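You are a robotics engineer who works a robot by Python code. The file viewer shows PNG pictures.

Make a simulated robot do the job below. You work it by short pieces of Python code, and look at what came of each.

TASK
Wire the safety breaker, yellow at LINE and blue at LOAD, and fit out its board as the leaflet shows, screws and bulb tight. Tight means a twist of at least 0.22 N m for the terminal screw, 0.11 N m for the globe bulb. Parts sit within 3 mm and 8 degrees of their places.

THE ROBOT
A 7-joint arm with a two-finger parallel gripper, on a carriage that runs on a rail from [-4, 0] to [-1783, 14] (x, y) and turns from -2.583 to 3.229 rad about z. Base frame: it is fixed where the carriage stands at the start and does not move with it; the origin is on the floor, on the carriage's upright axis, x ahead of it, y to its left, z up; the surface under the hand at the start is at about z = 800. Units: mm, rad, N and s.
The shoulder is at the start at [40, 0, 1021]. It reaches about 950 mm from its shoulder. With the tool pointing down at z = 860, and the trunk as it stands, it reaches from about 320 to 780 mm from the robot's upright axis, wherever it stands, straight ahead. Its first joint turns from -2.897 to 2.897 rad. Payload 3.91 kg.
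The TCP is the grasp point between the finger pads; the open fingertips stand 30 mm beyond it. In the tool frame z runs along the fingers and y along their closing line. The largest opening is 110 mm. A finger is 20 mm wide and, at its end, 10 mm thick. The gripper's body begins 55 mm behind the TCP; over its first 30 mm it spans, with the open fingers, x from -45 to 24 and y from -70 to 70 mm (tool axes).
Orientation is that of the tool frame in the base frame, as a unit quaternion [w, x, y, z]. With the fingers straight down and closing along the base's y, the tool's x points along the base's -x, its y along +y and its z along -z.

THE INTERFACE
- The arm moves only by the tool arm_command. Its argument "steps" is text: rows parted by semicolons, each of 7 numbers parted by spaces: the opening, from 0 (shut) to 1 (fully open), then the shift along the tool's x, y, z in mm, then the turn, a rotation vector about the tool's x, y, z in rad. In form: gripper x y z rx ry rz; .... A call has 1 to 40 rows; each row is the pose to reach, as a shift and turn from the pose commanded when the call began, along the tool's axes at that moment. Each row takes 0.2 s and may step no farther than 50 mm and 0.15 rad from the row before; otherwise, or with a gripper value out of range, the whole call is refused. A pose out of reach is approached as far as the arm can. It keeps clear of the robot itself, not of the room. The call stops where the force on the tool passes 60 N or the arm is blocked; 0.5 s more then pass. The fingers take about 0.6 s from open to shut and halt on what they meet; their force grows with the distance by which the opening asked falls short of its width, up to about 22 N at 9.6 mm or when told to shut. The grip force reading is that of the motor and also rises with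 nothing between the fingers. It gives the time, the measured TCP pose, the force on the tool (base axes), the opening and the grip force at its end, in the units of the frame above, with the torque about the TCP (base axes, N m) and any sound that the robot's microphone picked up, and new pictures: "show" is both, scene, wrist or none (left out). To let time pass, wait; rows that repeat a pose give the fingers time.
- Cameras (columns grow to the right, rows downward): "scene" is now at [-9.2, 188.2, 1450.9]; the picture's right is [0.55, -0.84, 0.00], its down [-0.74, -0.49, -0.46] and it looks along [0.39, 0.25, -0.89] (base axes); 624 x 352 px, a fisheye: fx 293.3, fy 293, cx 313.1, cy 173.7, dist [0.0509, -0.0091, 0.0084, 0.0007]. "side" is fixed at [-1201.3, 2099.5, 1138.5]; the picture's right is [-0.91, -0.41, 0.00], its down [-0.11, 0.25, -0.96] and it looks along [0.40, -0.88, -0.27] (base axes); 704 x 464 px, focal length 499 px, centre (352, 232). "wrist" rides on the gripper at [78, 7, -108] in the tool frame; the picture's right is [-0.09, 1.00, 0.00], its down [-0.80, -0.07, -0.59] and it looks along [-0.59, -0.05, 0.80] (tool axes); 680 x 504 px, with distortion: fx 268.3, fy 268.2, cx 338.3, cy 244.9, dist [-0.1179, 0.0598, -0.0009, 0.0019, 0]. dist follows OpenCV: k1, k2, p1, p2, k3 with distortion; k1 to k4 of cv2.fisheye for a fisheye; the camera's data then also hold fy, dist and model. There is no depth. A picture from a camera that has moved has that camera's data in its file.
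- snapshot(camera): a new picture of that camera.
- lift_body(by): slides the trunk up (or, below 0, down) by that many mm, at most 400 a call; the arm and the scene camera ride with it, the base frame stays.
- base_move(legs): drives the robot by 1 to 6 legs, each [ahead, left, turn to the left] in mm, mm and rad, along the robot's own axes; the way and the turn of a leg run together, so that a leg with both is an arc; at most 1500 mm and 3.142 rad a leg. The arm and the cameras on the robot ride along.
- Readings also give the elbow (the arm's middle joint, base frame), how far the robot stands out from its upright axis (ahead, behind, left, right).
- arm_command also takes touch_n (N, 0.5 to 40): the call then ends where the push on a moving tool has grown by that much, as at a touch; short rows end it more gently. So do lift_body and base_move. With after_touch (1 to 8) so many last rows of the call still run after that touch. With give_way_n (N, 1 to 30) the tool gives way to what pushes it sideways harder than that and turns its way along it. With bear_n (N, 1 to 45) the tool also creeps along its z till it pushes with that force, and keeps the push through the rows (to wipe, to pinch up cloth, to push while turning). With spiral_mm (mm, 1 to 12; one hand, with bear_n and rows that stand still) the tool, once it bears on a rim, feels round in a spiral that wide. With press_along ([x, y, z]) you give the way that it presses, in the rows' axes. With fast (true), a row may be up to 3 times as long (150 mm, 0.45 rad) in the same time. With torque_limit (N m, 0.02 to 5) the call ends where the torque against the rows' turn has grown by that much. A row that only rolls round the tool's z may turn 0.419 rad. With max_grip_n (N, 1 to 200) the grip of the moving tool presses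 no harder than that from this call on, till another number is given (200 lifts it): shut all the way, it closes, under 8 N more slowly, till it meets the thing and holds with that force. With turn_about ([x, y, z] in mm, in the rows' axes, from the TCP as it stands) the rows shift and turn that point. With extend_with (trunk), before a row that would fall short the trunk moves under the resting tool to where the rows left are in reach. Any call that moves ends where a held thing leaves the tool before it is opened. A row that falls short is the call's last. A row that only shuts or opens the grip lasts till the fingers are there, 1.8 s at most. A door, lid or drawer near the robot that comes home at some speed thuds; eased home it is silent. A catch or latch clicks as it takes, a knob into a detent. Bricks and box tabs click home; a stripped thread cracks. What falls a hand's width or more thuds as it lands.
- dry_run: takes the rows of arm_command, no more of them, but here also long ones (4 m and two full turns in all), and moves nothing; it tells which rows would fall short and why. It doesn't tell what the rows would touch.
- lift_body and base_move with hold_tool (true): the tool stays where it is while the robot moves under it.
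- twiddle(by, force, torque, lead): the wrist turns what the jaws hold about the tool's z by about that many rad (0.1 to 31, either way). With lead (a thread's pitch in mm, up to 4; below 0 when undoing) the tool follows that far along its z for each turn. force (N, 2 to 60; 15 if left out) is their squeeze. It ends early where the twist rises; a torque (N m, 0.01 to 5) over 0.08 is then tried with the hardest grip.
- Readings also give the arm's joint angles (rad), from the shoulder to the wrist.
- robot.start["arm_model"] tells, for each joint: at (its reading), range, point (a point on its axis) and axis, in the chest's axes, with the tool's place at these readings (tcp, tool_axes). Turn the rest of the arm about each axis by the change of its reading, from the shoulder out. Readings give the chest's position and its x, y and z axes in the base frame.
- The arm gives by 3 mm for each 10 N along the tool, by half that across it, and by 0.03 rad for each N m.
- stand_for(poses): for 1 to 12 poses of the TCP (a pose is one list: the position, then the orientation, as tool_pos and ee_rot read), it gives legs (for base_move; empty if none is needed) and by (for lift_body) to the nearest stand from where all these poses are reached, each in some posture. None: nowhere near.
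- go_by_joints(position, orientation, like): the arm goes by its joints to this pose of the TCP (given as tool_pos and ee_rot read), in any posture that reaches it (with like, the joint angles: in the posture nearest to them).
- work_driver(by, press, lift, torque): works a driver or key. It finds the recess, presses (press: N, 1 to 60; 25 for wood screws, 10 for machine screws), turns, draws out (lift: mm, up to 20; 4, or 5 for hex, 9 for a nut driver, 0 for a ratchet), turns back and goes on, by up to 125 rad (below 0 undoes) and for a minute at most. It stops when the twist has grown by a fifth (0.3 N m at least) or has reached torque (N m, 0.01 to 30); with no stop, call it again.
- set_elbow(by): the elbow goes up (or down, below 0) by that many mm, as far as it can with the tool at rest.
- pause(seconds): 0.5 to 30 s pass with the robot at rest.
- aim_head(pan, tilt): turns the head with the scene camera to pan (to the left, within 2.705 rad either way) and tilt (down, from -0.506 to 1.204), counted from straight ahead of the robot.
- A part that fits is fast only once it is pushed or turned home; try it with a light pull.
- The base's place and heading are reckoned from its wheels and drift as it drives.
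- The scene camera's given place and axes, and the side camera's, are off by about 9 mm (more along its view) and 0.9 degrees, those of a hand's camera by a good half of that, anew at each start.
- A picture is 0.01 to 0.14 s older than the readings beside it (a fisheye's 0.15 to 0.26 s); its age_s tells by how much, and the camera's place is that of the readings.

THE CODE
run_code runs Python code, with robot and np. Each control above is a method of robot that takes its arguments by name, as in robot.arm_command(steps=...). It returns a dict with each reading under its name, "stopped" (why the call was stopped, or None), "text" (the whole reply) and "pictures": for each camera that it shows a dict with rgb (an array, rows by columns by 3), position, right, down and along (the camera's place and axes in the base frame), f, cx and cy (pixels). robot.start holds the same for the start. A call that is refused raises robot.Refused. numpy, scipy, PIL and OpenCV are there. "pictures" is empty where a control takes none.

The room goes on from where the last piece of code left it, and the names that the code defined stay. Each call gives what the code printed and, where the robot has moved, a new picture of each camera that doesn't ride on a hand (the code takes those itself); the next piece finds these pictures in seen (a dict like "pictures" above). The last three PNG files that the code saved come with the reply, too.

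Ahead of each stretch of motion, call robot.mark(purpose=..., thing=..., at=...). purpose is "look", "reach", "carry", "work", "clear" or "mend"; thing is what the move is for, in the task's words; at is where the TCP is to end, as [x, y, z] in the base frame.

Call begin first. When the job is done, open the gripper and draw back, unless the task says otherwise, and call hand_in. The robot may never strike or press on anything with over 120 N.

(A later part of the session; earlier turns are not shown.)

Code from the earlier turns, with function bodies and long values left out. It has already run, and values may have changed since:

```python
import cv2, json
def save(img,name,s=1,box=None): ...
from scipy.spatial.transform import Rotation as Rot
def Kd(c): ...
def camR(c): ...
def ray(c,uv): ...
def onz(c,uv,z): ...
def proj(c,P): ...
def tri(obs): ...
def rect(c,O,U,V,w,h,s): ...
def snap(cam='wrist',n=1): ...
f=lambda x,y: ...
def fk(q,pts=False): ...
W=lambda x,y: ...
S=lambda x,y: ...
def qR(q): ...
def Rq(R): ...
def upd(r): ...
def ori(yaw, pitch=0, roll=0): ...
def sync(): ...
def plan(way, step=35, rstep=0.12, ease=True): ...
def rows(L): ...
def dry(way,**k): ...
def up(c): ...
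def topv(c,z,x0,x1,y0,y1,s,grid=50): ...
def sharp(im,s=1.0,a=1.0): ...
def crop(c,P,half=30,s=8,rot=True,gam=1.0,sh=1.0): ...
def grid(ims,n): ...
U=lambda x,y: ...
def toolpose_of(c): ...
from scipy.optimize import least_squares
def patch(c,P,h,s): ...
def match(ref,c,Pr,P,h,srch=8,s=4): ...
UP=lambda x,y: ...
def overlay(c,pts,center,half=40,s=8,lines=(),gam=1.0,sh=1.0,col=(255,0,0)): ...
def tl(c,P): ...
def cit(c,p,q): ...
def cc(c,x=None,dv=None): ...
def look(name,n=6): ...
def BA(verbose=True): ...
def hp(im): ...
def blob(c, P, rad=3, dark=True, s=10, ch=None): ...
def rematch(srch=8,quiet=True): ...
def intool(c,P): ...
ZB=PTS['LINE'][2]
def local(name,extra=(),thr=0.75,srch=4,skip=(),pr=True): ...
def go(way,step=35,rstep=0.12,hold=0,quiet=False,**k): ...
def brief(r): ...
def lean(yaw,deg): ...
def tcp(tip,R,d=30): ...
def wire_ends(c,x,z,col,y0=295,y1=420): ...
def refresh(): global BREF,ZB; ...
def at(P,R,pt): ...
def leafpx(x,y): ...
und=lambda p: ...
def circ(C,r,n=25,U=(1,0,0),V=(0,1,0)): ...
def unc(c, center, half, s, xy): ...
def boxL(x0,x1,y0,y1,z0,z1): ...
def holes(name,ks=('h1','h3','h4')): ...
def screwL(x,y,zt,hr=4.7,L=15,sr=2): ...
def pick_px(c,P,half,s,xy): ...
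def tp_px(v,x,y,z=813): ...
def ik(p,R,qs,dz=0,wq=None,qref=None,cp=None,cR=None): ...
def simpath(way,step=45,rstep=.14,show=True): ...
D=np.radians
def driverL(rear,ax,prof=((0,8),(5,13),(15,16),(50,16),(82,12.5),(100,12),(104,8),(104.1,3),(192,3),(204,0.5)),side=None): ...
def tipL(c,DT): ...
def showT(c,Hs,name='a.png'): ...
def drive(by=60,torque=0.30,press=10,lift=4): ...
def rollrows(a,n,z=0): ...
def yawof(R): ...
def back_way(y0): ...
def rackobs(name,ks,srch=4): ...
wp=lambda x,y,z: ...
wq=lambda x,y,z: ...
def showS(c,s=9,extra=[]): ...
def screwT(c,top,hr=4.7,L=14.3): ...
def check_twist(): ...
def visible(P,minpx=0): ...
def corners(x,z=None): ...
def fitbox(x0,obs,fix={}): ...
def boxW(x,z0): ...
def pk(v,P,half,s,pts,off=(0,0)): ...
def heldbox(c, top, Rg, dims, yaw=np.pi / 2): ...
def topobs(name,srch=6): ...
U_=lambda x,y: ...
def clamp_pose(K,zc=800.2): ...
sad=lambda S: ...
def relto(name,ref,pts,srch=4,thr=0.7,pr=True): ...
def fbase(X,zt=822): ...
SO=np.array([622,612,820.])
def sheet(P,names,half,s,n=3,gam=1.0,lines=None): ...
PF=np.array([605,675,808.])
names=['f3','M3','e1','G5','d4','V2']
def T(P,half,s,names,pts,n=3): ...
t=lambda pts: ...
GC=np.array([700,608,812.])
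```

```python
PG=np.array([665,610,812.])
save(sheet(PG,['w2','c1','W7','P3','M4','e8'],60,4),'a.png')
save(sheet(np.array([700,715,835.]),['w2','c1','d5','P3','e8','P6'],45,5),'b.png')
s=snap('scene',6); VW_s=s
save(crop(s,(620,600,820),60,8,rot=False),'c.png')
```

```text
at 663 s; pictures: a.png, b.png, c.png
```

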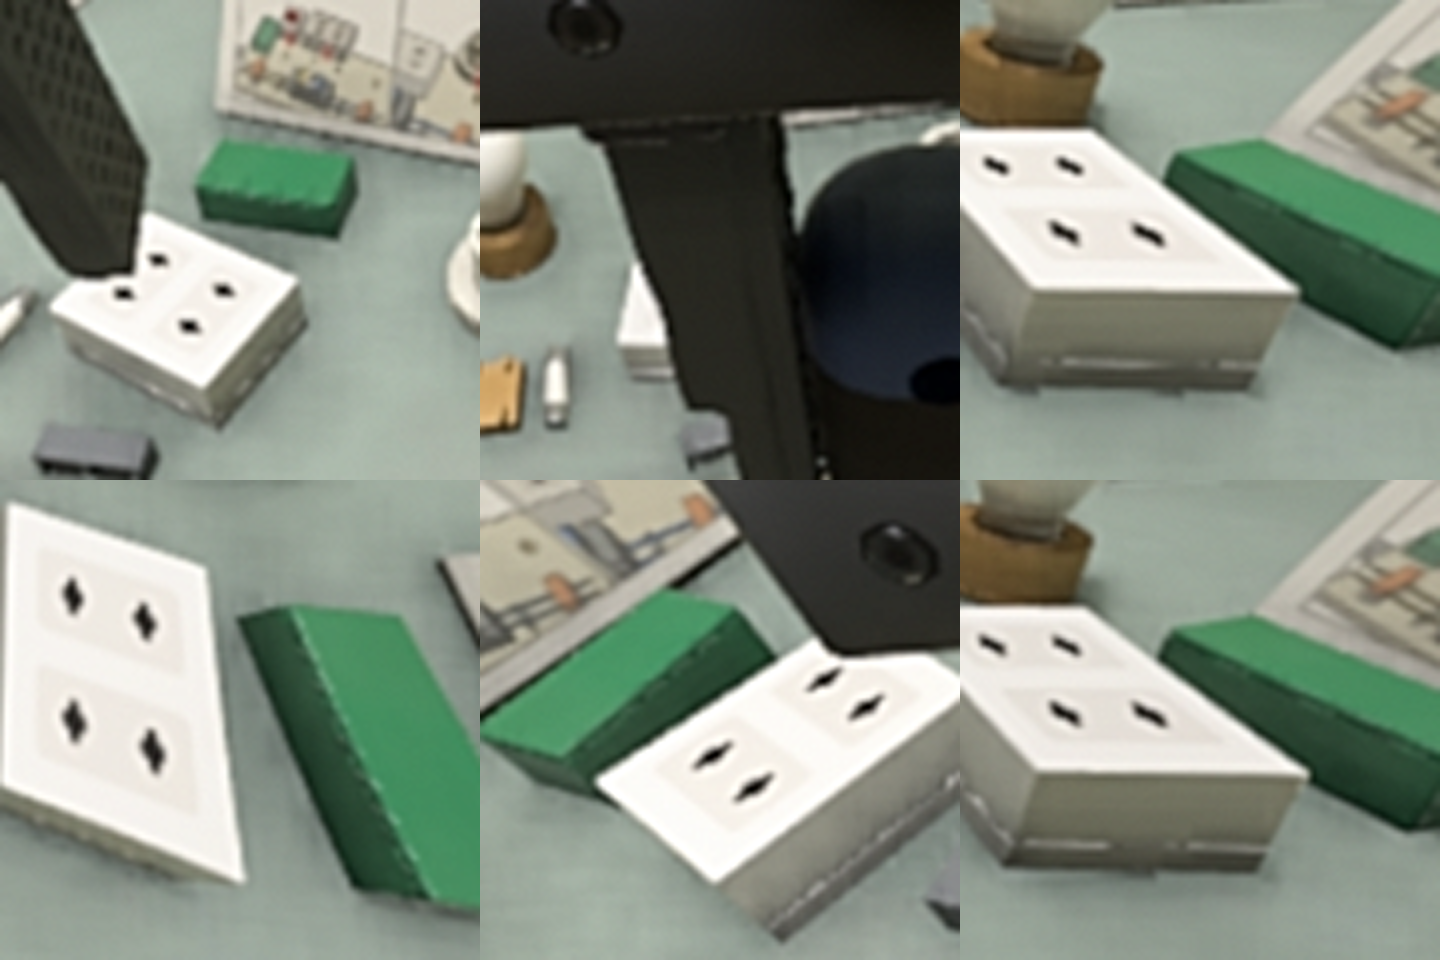

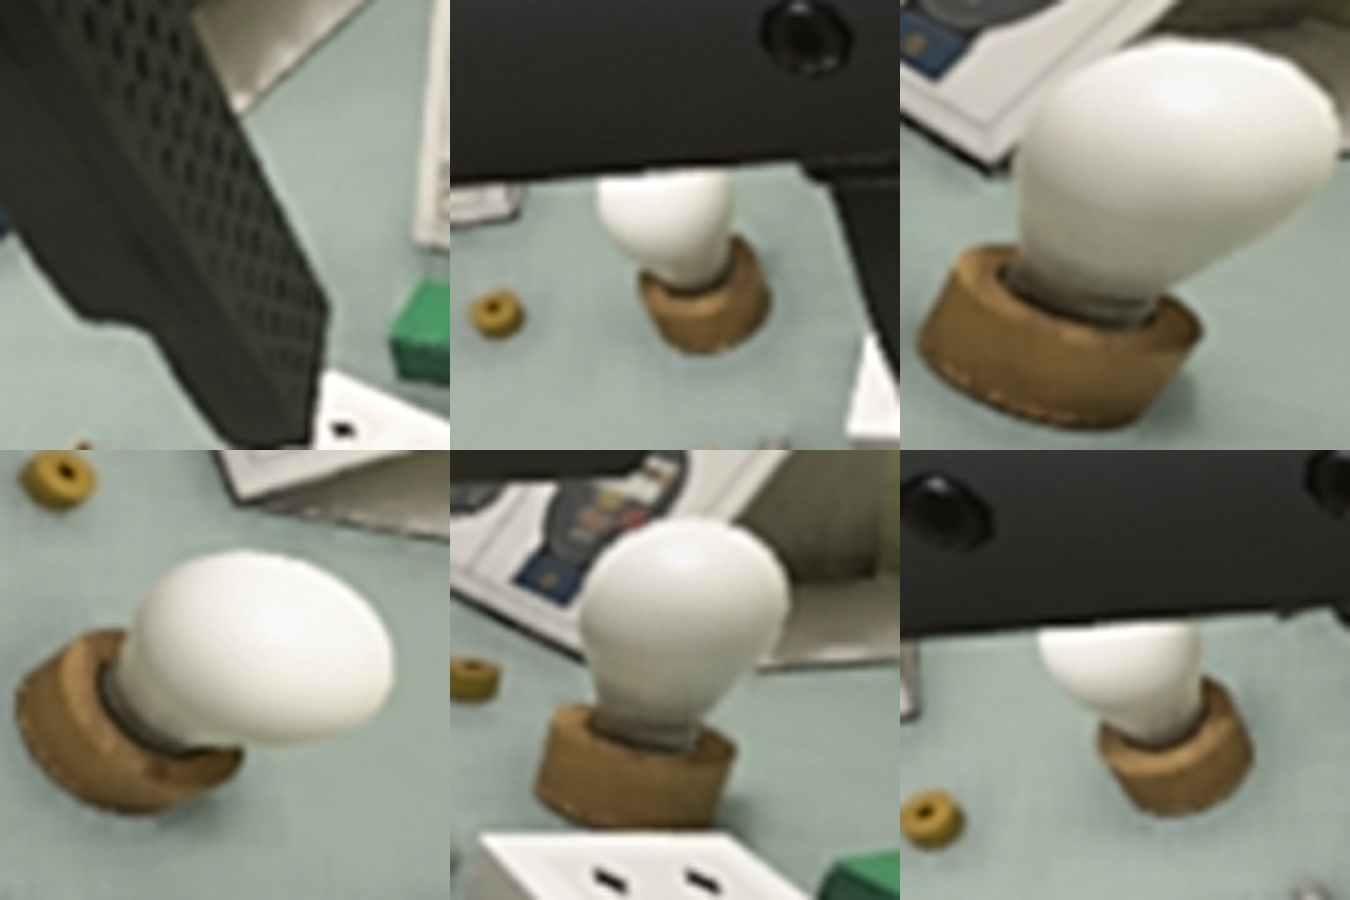

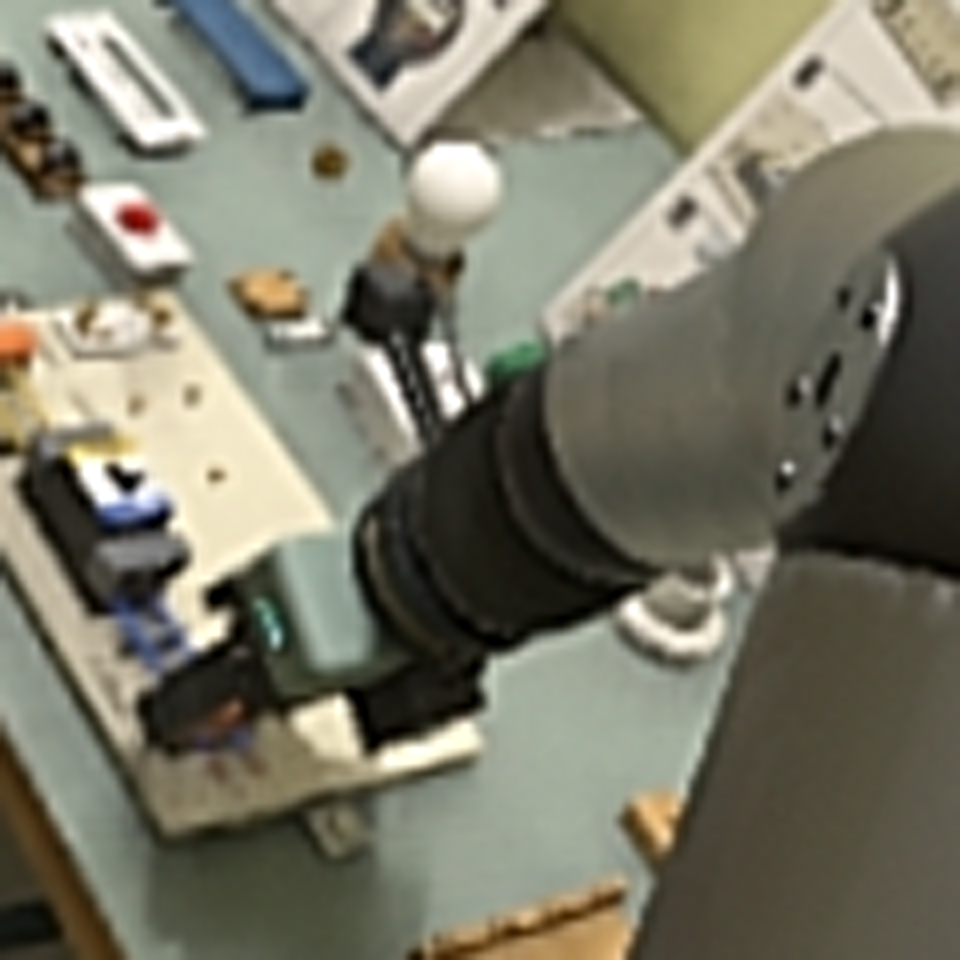

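```python
c=look('g7'); s=VW_s
def ovl(s,center,half,sc,pts,lines):
    u,v=proj(s,center); u,v=int(round(u)),int(round(v)); im=crop(s,(u,v),half,sc,False,0.7)
    Tt=lambda P:((proj(s,P).reshape(-1,2)-[u-half,v-half]+.5)*sc-.5)
    for L in lines: cv2.polylines(im,[np.round(Tt(np.array(L,float))).astype(np.int32)],False,(255,0,0),1,cv2.LINE_AA)
    for q in Tt(np.array(pts)): cv2.drawMarker(im,(int(q[0]),int(q[1])),(0,255,0),cv2.MARKER_CROSS,11,1)
    return im
body=[tl(c,l) for l in boxL(-45,24,-70,70,-85,-55)]
pts=[c['position'],tl(c,(0,0,0)),tl(c,(10,25,30)),tl(c,(10,-25,30)),tl(c,(0,0,-205)),(415,579,862),(382.6,716,ZB),(381.4,457.3,ZB)]
a=ovl(s,tl(c,(20,0,-70)),50,9,pts,body)
sd=snap('side',8); b=ovl(sd,tl(c,(20,0,-70)),32,14,pts,body)
save(a,'a.png'); save(b,'b.png')
print(np.linalg.norm(np.array(s['position'])-c['position']), np.linalg.norm(np.array(sd['position'])-c['position']))
for j in robot.start['arm_model']['joints'] if isinstance(robot.start['arm_model'],dict) and 'joints' in robot.start['arm_model'] else [robot.start['arm_model']]: print(j)
```

```text
834.6049707976294 2271.8561467931954
{'at': [-0.08395, 0.10018, -0.19076, 1.82806, 0.02025, 1.2151, -0.11275], 'range': [[-2.86234, 2.86234], [-1.46608, 2.05949], [-2.56563, 2.56563], [0.03491, 2.56563], [-2.86234, 2.86234], [-2.00713, 2.00713], [-3.00197, 3.00197]], 'point': [[40.0, 0.0, -160.0], [40.0, 0.0, 0.0], [51.4, 1.0, 113.4], [115.3, -0.9, 374.4], [235.7, -13.7, 369.7], [463.8, -39.6, 284.4], [463.8, -39.6, 214.4]], 'axis': [[0.0, 0.0, -1.0], [-0.0839, 0.9965, 0.0], [0.0997, 0.0084, 0.995], [0.1056, 0.9942, -0.019], [0.9314, -0.1056, -0.3482], [0.1127, 0.9936, 0.0], [0.0001, 0.0, -1.0]], 'slides': [False, False, False, False, False, False, False], 'tcp': [463.8, -39.6, 79.4], 'tool_axes': [[-1.0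, 0.0001, -0.0001], [0.0001, 1.0, 0.0], [0.0001, 0.0, -1.0]]}
at 663 s; pictures: a.png, b.png
```

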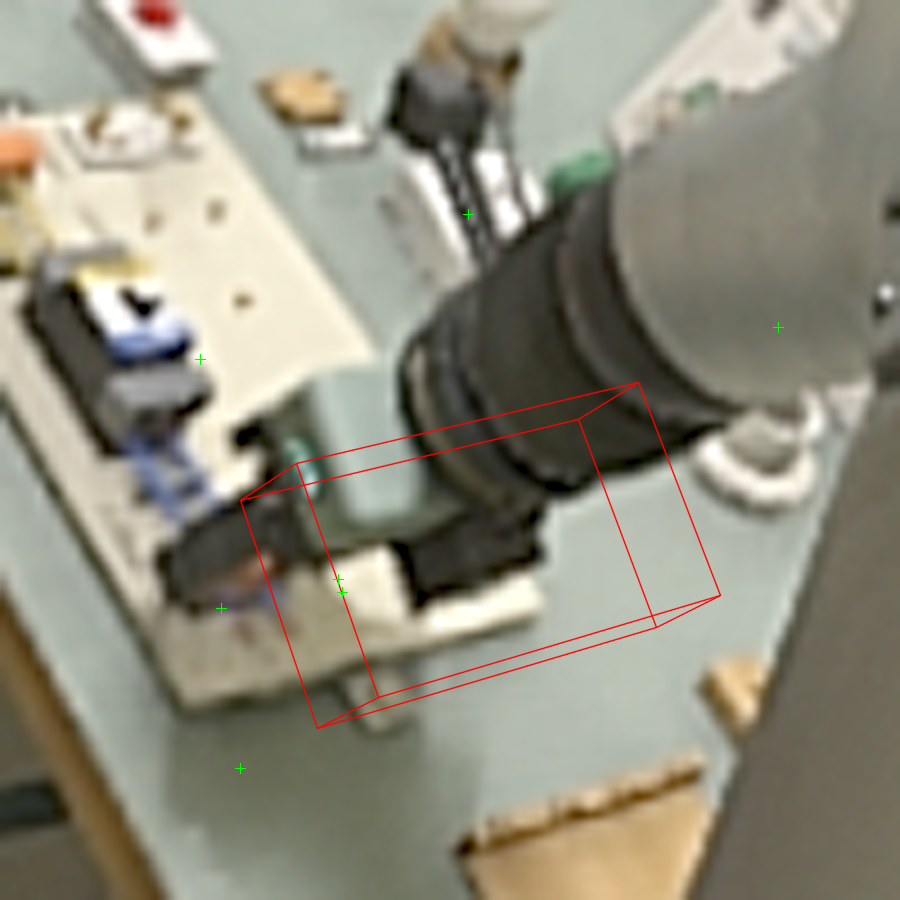

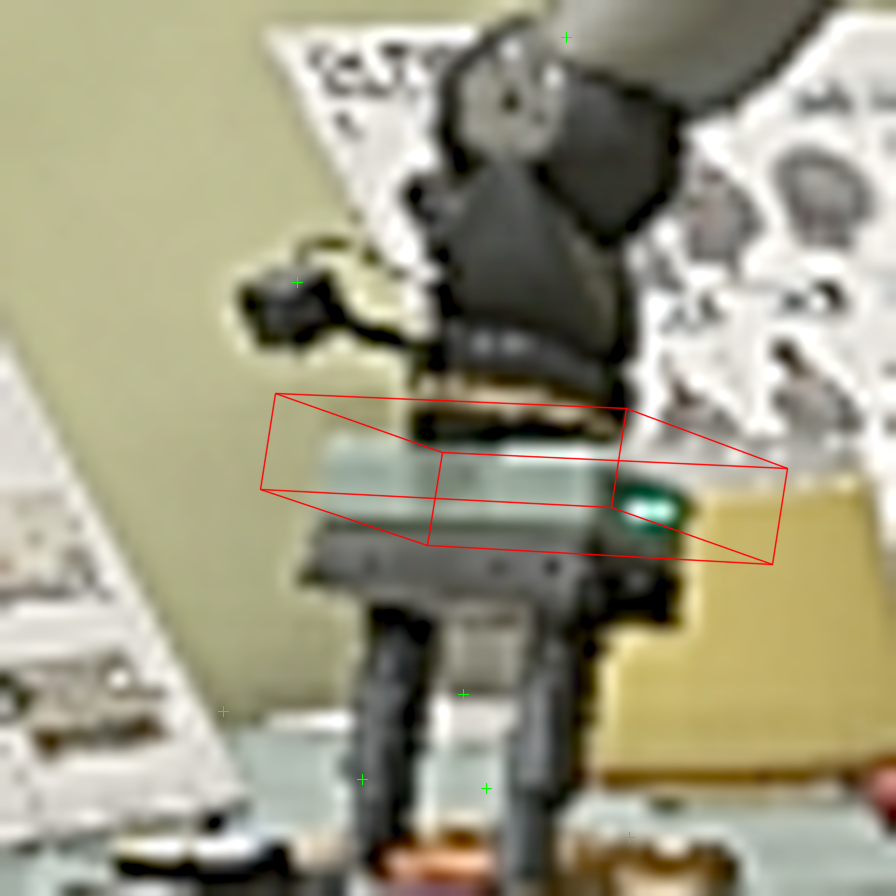

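```python
names=['w2','c1','W7','P3','M4','e8']
t=lambda pts:T(PG,60,4,names,pts)
print('socket'); 
a=t([(205,388),(1034,290),(716,882),(1036,772)]); b=t([(299,280),(1297,294),(245,882),(595,779),(1308,775)]); cc_=t([(1091,131),(207,570),(1087,607)]); d=t([(50,307),(7,503),(619,344)])
XS=fitbox([625,612,D(80),72,52,825.4],[(cc(names[i]),[unc(cc(names[i]),PG,60,4,(x%480,y%480)) for x,y in pts]) for i,pts in [(0,[(205,388),(299,280),(50,307)]),(2,[(1034,290),(1297,294),(1091,131)]),(3,[(245,882),(207,570),(7,503)]),(4,[(716,882),(595,779)]),(5,[(1036,772),(1308,775),(1087,607)])]]+[pk('f3',PF,60,4,[(178,96)]),pk('e1',PF,60,4,[(1299-960,160)])])
print('green'); 
a=t([(195,187),(1174,155),(296,606),(735,607),(1171,633)]); b=t([(218,141),(1260,140),(403,617),(668,590),(1253,616)]); t([(337,205),(430,903),(558,757)]); t([(352,152),(482,738)])
XG=fitbox([700,608,D(90),58,27,820],[(cc(names[i]),[unc(cc(names[i]),PG,60,4,(x%480,y%480)) for x,y in pts]) for i,pts in [(0,[(195,187),(218,141),(337,205),(352,152)]),(2,[(1174,155),(1260,140)]),(3,[(296,606),(403,617),(430,903)]),(4,[(735,607),(668,590),(558,757),(482,738)]),(5,[(1171,633),(1253,616)])]])
save(sheet(PG,names,60,4,lines=boxW(XS,798.7)+boxW(XG,798.7)),'a.png')
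PW=np.array([545,757,812.]); print(visible(PW)[:30])
PH=np.array([690,497,815.]); print(visible(PH)[:30])
```

```text
socket
[642.  629.5 777.4] [(5.3, 16.1), (3.4, -4.7), (-19.2, 3.4), (4.4, -3.6)]
[686.6 601.4 790.6] [(2.7, 9.6), (7.0, -6.1), (-8.6, 26.1), (-35.6, 13.5), (8.6, -5.6)]
[657.4 642.9 826.4] [(-0.0, 0.2), (-0.3, -0.2), (0.3, -0.3)]
[603.5 652.5 824.1] [(0.1, 0.0), (0.1, -0.7), (0.4, 0.1)]
box [624.2 611.3] yaw 80.4 LWz [ 74.1  55.2 825.2] rms 0.55
green
[648.7 610.7 846.5] [(-0.5, -4.6), (-3.5, 9.1), (7.8, -19.4), (15.1, -8.7), (-3.7, 8.5)]
[672.2 613.1 847.6] [(-1.1, -5.0), (-2.5, 9.1), (7.7, -19.6), (17.4, -7.2), (-3.8, 8.1)]
[748.4 607.7 759. ] [(-1.7, 3.0), (0.1, 21.9), (-23.9, 2.4)]
[790.1 625.6 757.9] [(1.3, 4.6), (-10.6, -2.6)]
box [701.2 610.5] yaw 95.5 LWz [ 62.1  27.8 817.8] rms 0.85
[('e2', 210, 580, 217), ('f7', 212, 551, 68), ('f5', 213, 551, 68), ('f6', 213, 550, 68), ('f4', 217, 539, 73), ('G2', 218, 527, 53), ('e1', 218, 566, 195), ('G', 222, 519, 60), ('G3', 224, 529, 23), ('G4', 225, 528, 24), ('f3', 229, 539, 46), ('I', 233, 546, 62), ('I2', 233, 561, 21), ('G5', 257, 486, 71), ('I3', 265, 500, 75), ('M4', 276, 611, 76), ('A', 315, 500, 258), ('d3', 325, 234, 280), ('D', 331, 506, 278), ('d5', 338, 238, 259), ('e7', 373, 252, 289), ('e4', 374, 252, 286), ('e5', 374, 252, 289), ('e6', 374, 252, 289), ('e3', 379, 254, 280), ('P6', 383, 477, 181), ('P5', 387, 466, 198), ('W7', 393, 267, 273), ('e8', 396, 261, 261), ('P2', 400, 445, 215)]
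[('f2', 164, 464, 49), ('d2', 170, 520, 208), ('f1', 173, 447, 58), ('d1', 181, 508, 187), ('V2', 194, 385, 277), ('V4', 198, 384, 279), ('V3', 199, 383, 276), ('V', 211, 383, 258), ('e1', 286, 202, 275), ('K', 366, 632, 288), ('K4', 373, 601, 276), ('Y4', 389, 106, 277), ('a4', 399, 623, 30), ('w2', 424, 335, 200), ('Q3', 429, 637, 77), ('Q4', 438, 622, 79), ('d0', 497, 591, 259), ('N', 511, 600, 261), ('Z', 512, 602, 262), ('c1', 512, 329, 286), ('Z2', 548, 595, 109), ('N2', 549, 592, 109)]
at 663 s; pictures: a.png
```

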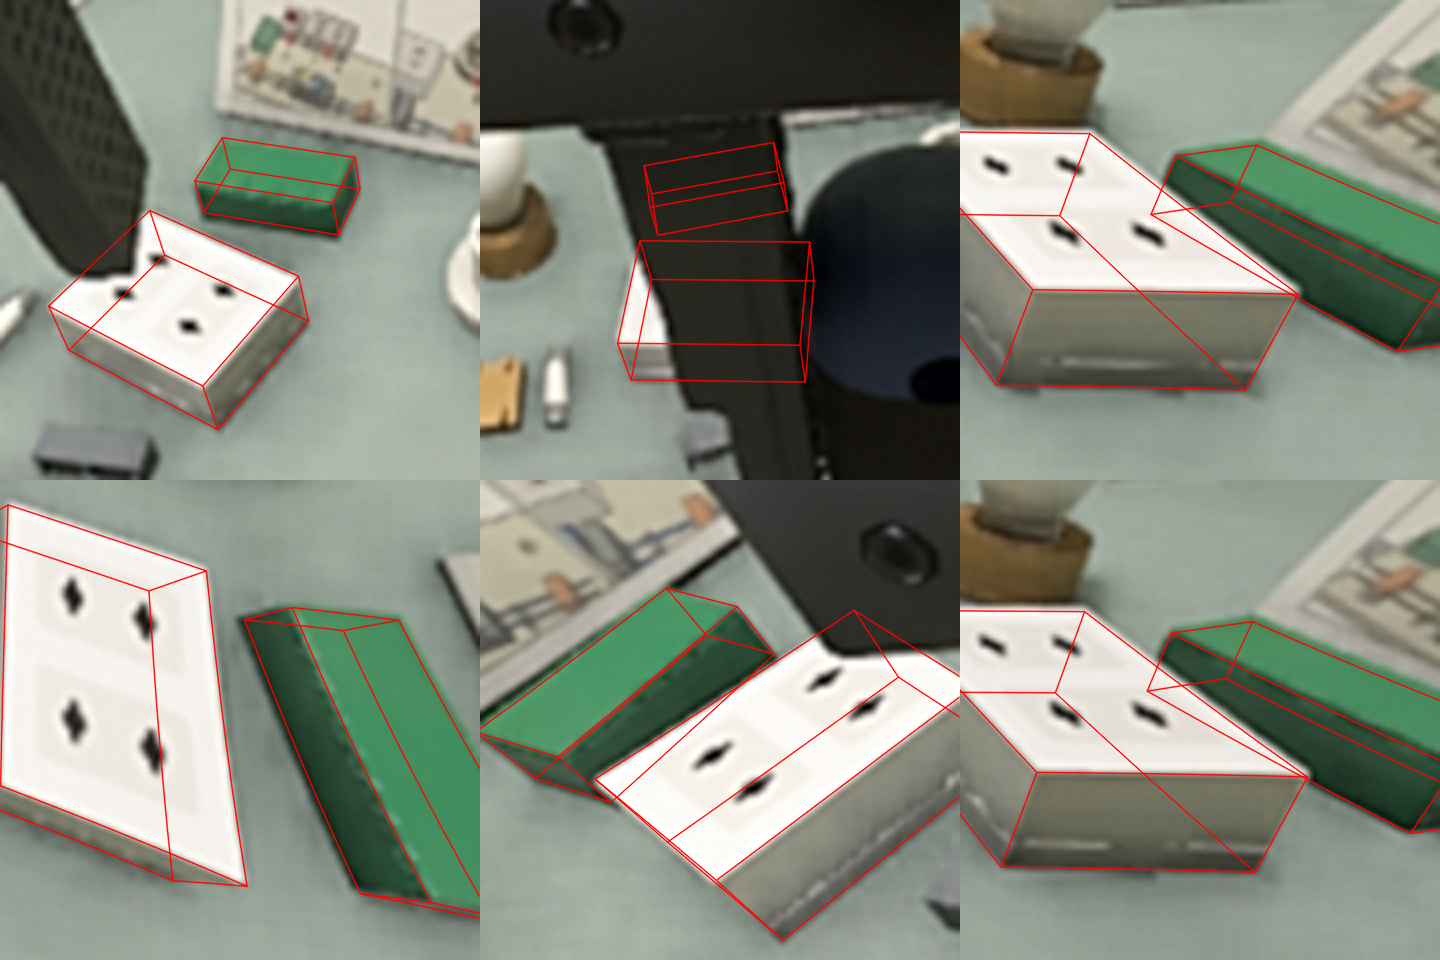

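```python
nW=['e1','f7','G5','A','d5','M4']
save(sheet(PW,nW,80,3),'a.png')
nH=['f1','f2','d1','V','e1','w2']
save(sheet(PH,nH,80,3),'b.png')
```

```text
at 663 s; pictures: a.png, b.png
```

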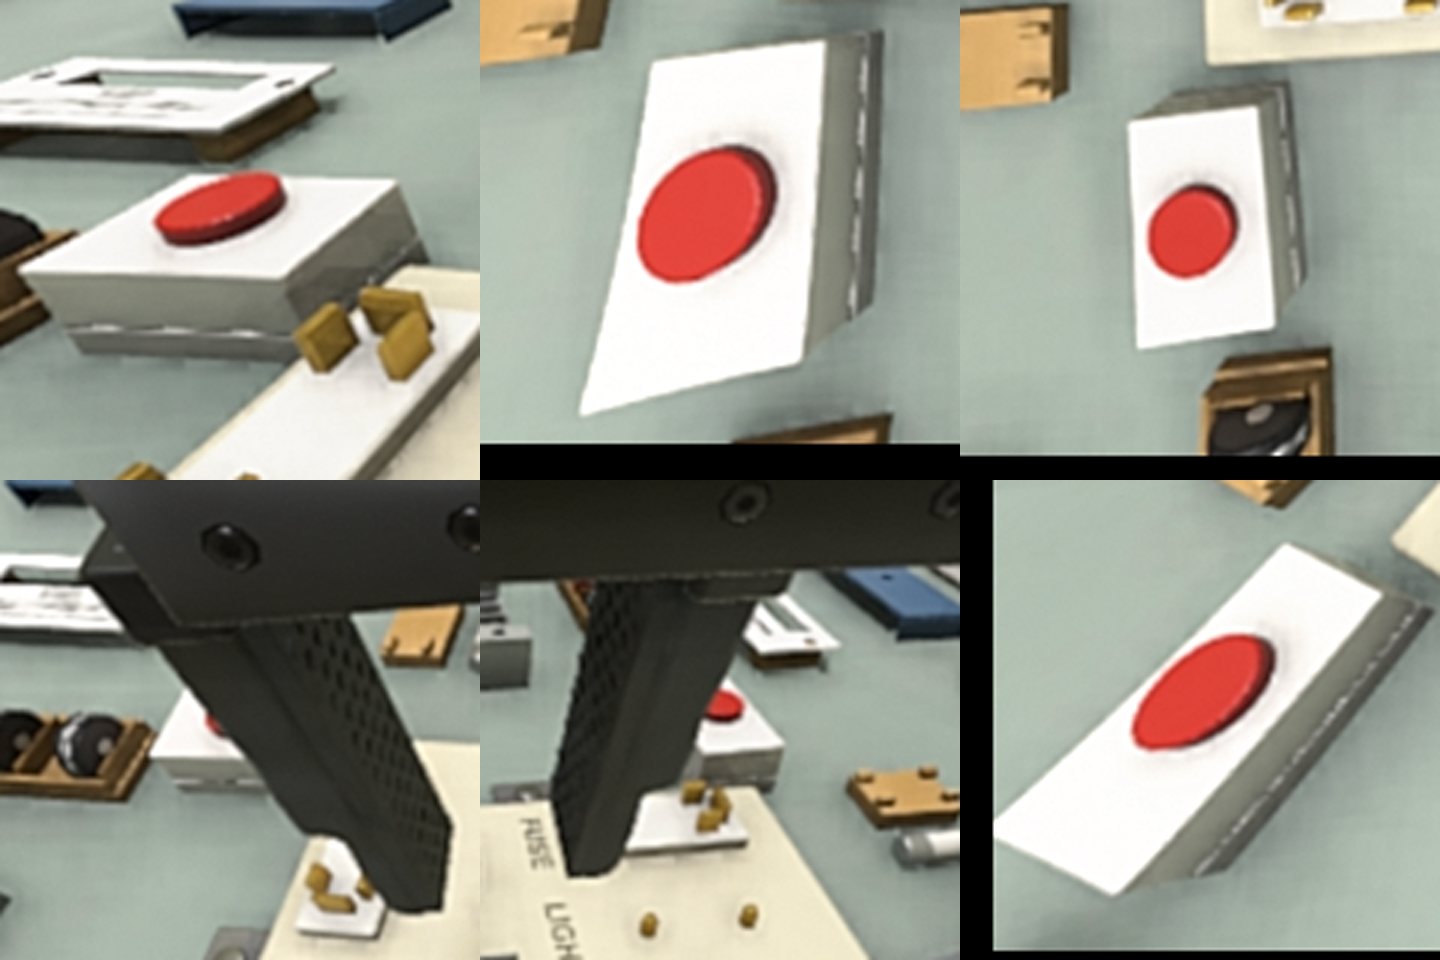

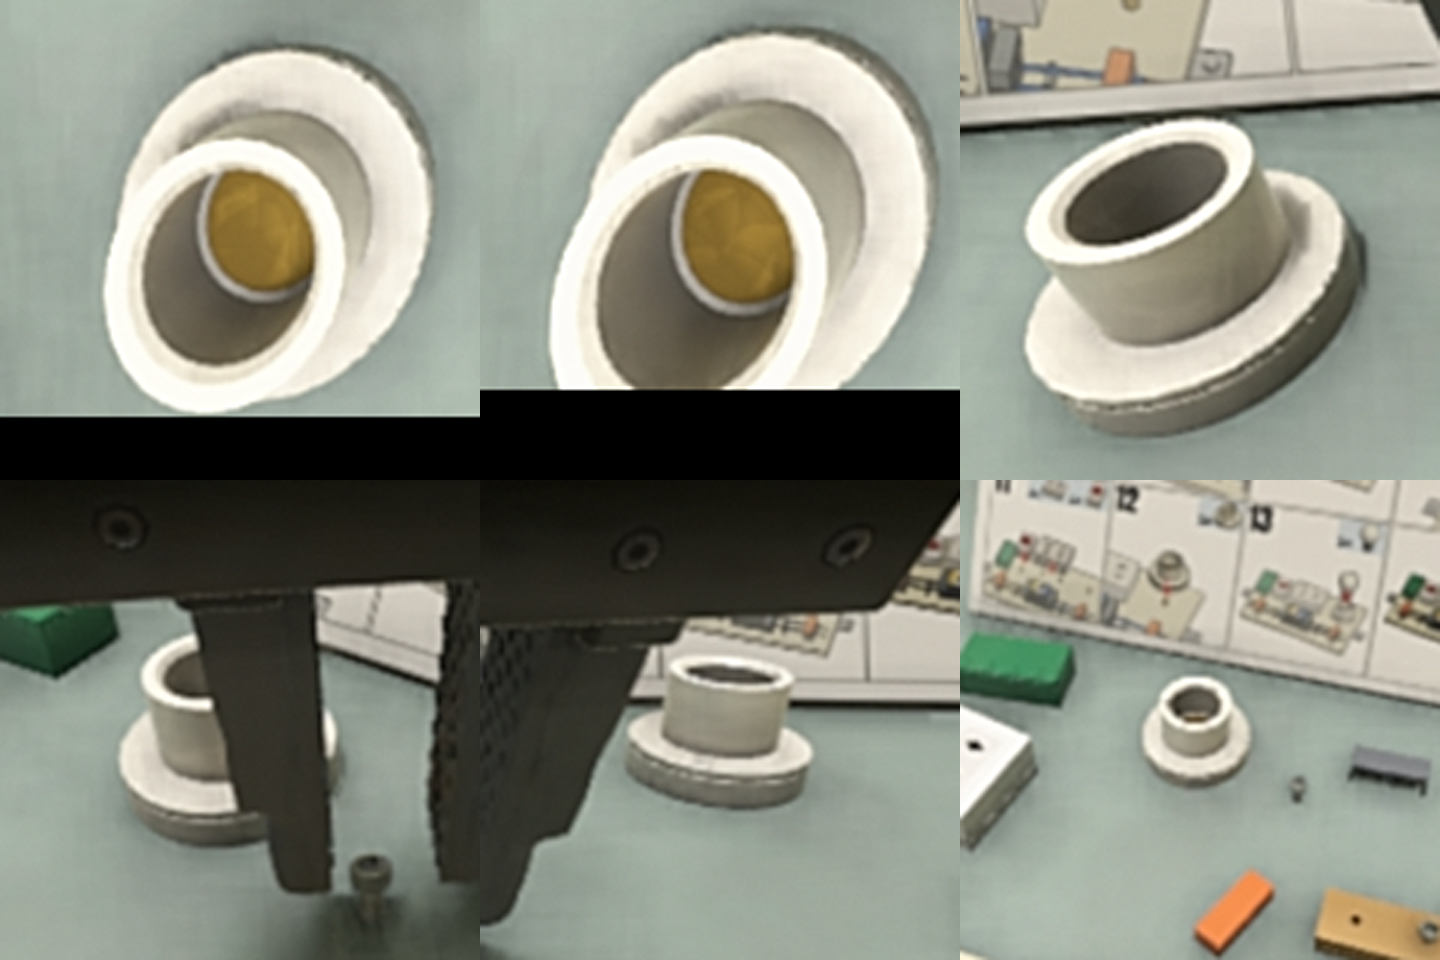

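```python
def ob_(P,half,s,names,pts,n=3):
    w=2*half*s; o={}
    for x,y in pts:
        i=int(x//w)+n*int(y//w); c=cc(names[i]); o.setdefault(i,(c,[]))[1].append(unc(c,P,half,s,(x%w,y%w)))
    return list(o.values())
XW=fitbox([540,752,D(90),54,32,820],ob_(PW,80,3,nW,[(18,269),(283,278),(396,181),(188,175),(652,62),(826,41),(803,359),(580,415),(1128,124),(1257,106),(1275,326),(1138,349),(1286,543),(1384,595),(1115,895)]))
def fitcirc(x0,obs,fix={}):
    # x: cx,cy,z,r
    def res(x):
        o=[]
        for c,px in obs:
            C=proj(c,circ(x[:3],x[3],721))
            for p in px:
                d=np.linalg.norm(C-p,axis=1); i=min(max(int(np.argmin(d)),1),719); tn=C[i+1]-C[i-1]; tn/=np.linalg.norm(tn); e=p-C[i]; o.append(e[0]*tn[1]-e[1]*tn[0])
        return np.r_[o,[(x[k]-v)*10 for k,v in fix.items()]]
    s=least_squares(res,np.array(x0,float),loss='soft_l1',diff_step=1e-5); print('circ',s.x.round(1),'rms',np.sqrt(np.mean(s.fun**2)).round(2)); return s.x
HT=fitcirc([690,497,836,18],ob_(PH,80,3,nH,[(236,139),(345,255),(104,290),(200,411),(300,365),(710,135),(826,270),(551,315),(1205,118),(1256,160),(1027,230),(1085,266),(1180,245),(142,678),(180,712),(669,668),(794,681),(735,690)]))
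HI=fitcirc([690,497,836,13],ob_(PH,80,3,nH,[(232,168),(316,250),(143,285),(210,366),(705,167),(797,265),(598,305),(1197,141),(1228,165),(1064,220),(1100,245)]))
HB=fitcirc([690,497,809,28],ob_(PH,80,3,nH,[(290,51),(428,190),(375,345),(160,120),(780,33),(926,185),(640,110),(1345,235),(1024,345),(1120,402),(1270,340),(120,755),(200,812),(628,735),(812,755)]))
def holderL(C,z0=798.7):
    dz=z0-798.7
    return [circ((C[0],C[1],HT[2]+dz),HT[3]),circ((C[0],C[1],HI[2]+dz),HI[3]),circ((C[0],C[1],HB[2]+dz),HB[3]),circ((C[0],C[1],z0),HB[3]),circ((C[0],C[1],HB[2]+dz),HT[3])]
save(sheet(PH,nH,80,3,lines=holderL(HT)),'b.png'); save(sheet(PW,nW,80,3,lines=boxW(XW,798.7)),'a.png')
nB=['w2','c1','d5','P3','e8','P6']; PB=np.array([700,715,835.])
def fitsph(x0,obs):
    def res(x):
        o=[]
        for c,px in obs:
            d=ray(c,np.array(px)); v=x[:3]-c['position']; o+=list(np.linalg.norm(np.cross(d,v),axis=1)-x[3])
        return o
    s=least_squares(res,np.array(x0,float),loss='soft_l1'); print('sph',s.x.round(1),np.round(s.fun,1)); return s.x
BS=fitsph([700,715,850,22],ob_(PB,45,5,nB,[(598,195),(733,200),(1190,38),(1336,130),(1060,80),(1290,70),(245,550),(394,660),(330,738),(160,590),(700,517),(790,600),(580,605),(620,545),(765,545),(1040,645),(1201,645)]))
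SR=fitcirc([700,715,817,22],ob_(PB,45,5,nB,[(640,278),(735,237),(690,310),(958,265),(1203,332),(1100,345),(65,670),(243,758),(170,787),(553,718),(736,750),(650,762),(1099,740),(1208,679),(1160,770)]))
```

```text
box [540.  749.7] yaw 92.4 LWz [ 51.7  31.6 819.7] rms 0.76
circ [685.8 497.  832.1  18.1] rms 0.75
circ [685.  496.7 832.2  13.2] rms 0.69
circ [685.2 497.4 810.5  27.7] rms 0.91
sph [690.9 709.2 855.9  22.1] [-0.3  0.2  0.6 -0.3  0.4 -0.6  1.1 -0.4 -0.8 -0.6  0.2  0.7  0.  -1.2  0.2  0.1  0.5]
circ [690.6 708.8 820.5  21.3] rms 0.59
at 663 s; pictures: b.png, a.png
```

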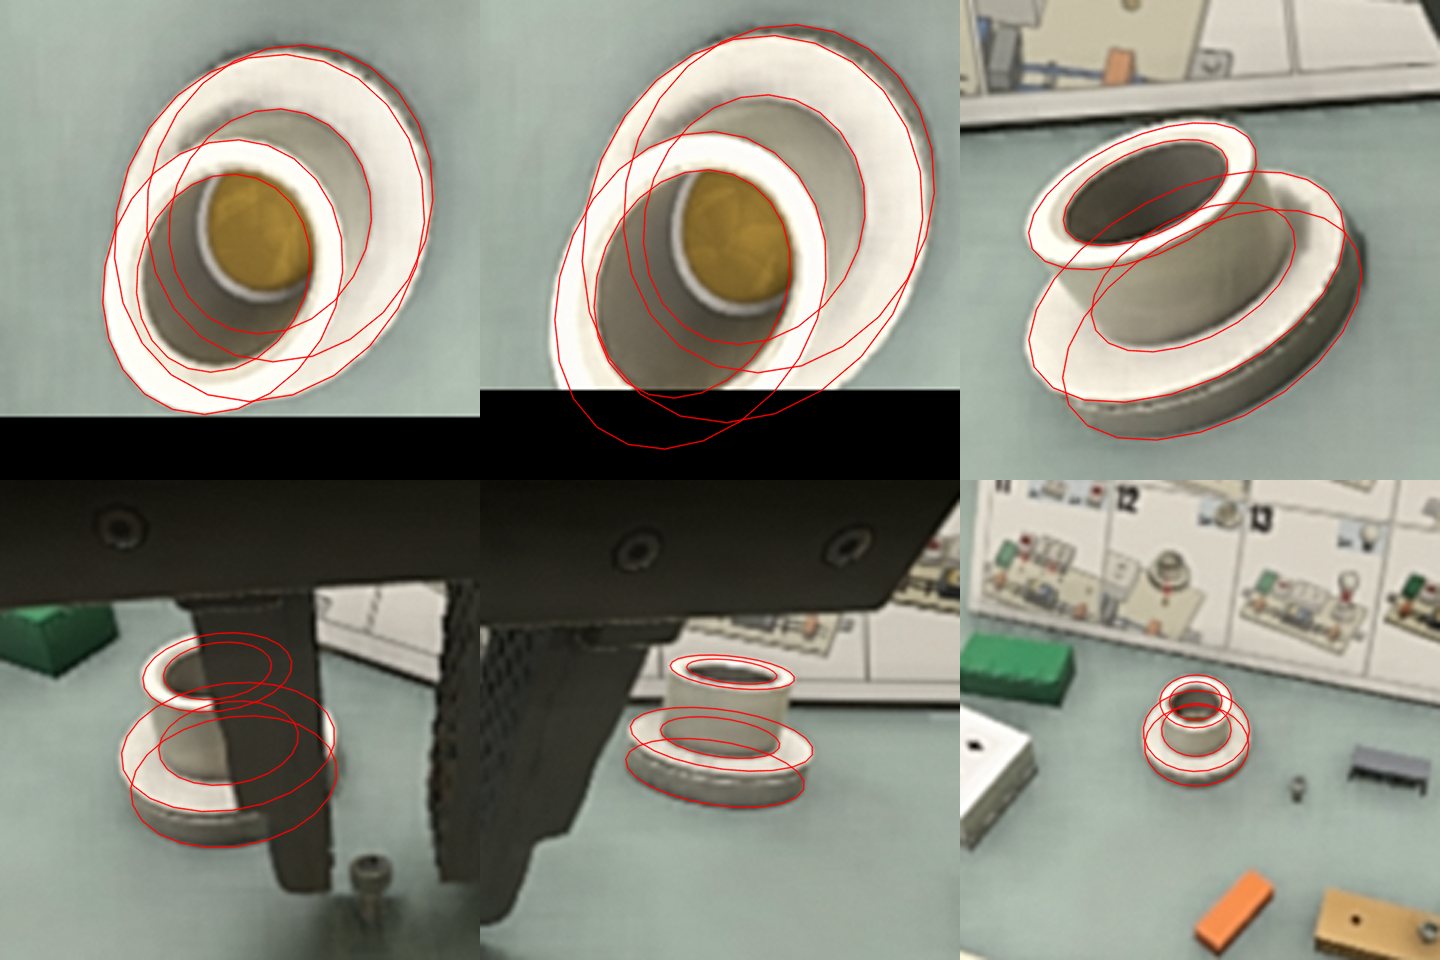

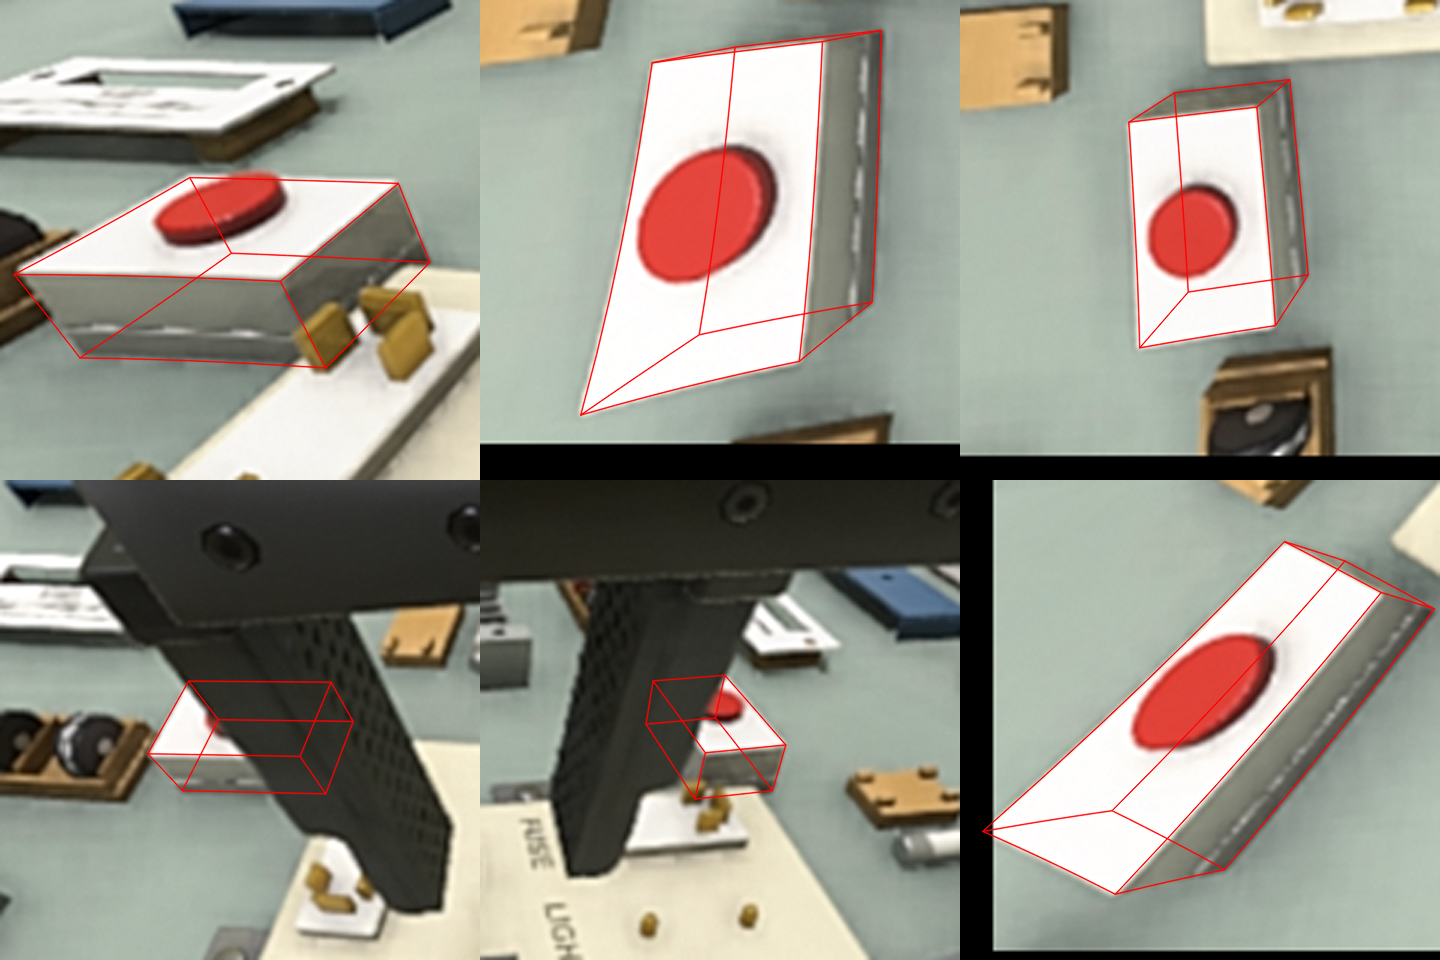

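```python
c=cc('g7')
def ontool(c,uv,axis,val):
    d=ray(c,np.array(uv,float))[0]@c['tR']; p=intool(c,c['position']); return (p+d*(val-p[axis])/d[axis]).round(1)
for nm,uv in [('bar front L',(296,623)),('bar front R',(1042,581)),('bar L',(213,742)),('bar R',(1131,703)),('green L',(240,757)),('green R',(1110,720))]:
    print(nm,ontool(c,np.array(uv)/2,2,-55),ontool(c,np.array(uv)/2,0,24),ontool(c,np.array(uv)/2,0,20))
# scene camera: correct its pose with known things
s=dict(VW_s); ctr=tl(c,(20,0,-70)); u0,v0=[int(round(v)) for v in proj(s,ctr)]
S=lambda x,y:np.array([u0-50+(x+.5)/9-.5,v0-50+(y+.5)/9-.5])
kn=[((381.4,457.3,ZB),S(186,708)),((540,456.5,ZB),S(545,598)),((483,651,814),S(153,220)),((513,651,814),S(215,211)),((498,608,814),S(242,300)),((601.6,682.3,803.7),S(336,140)),((540,749.7,823),S(153,13)),((415,579,862),S(140,300)),((541,714.5,ZB),S(190,97))]
Rs0=np.array([s['right'],s['down'],s['along']]).T; ps0=np.array(s['position'],float)
def scn(d):
    t=dict(s); t['right'],t['down'],t['along']=(Rot.from_rotvec(d[:3]).as_matrix()@Rs0).T; t['position']=ps0+d[3:]; return t
sol=least_squares(lambda d:np.concatenate([d[:3]/0.03,d[3:]/10]+[(proj(scn(d),np.array(P,float))-uv)/0.4 for P,uv in kn]),np.zeros(6),x_scale=[.01]*3+[5]*3,loss='soft_l1'); print(sol.x,sol.fun[6:].round(1))
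s2=scn(sol.x); DSC=sol.x
L=[tl(c,l) for l in boxL(-45,24,-70,70,-85,-55)]+[tl(c,l) for l in boxL(-10,10,25,35,-55,30)]
save(ovl(s2,ctr,45,11,[c['position'],tl(c,(0,0,-135)),tl(c,(0,0,-205))],L),'a.png')
```

```text
bar front L [ 21.7 -55.  -55. ] [ 24.  -52.4 -57. ] [ 20.  -56.9 -53.5]
bar front R [ 22.   55.2 -55. ] [ 24.   53.6 -56.7] [ 20.   56.8 -53.2]
bar L [-12.5 -92.2 -55. ] [ 24.  -51.9 -75. ] [ 20.  -56.3 -72.8]
bar R [-11.9  82.2 -55. ] [ 24.   53.5 -74.8] [ 20.   56.7 -72.6]
green L [-18.8 -90.5 -55. ] [ 24.  -47.  -76.9] [ 20.  -51.1 -74.9]
green R [-17.5  80.9 -55. ] [ 24.   50.1 -76.5] [ 20.   53.1 -74.5]
[ -0.012   0.01   -0.002  14.549 -16.409   6.339] [-0.  -0.8  0.   1.7  0.1  0.4  0.2 -0.3  0.3 -0.5  0.1  0.5 -1.2 -0.1  2.1  0.3 -1.4 -0.6]
at 663 s; pictures: a.png
```

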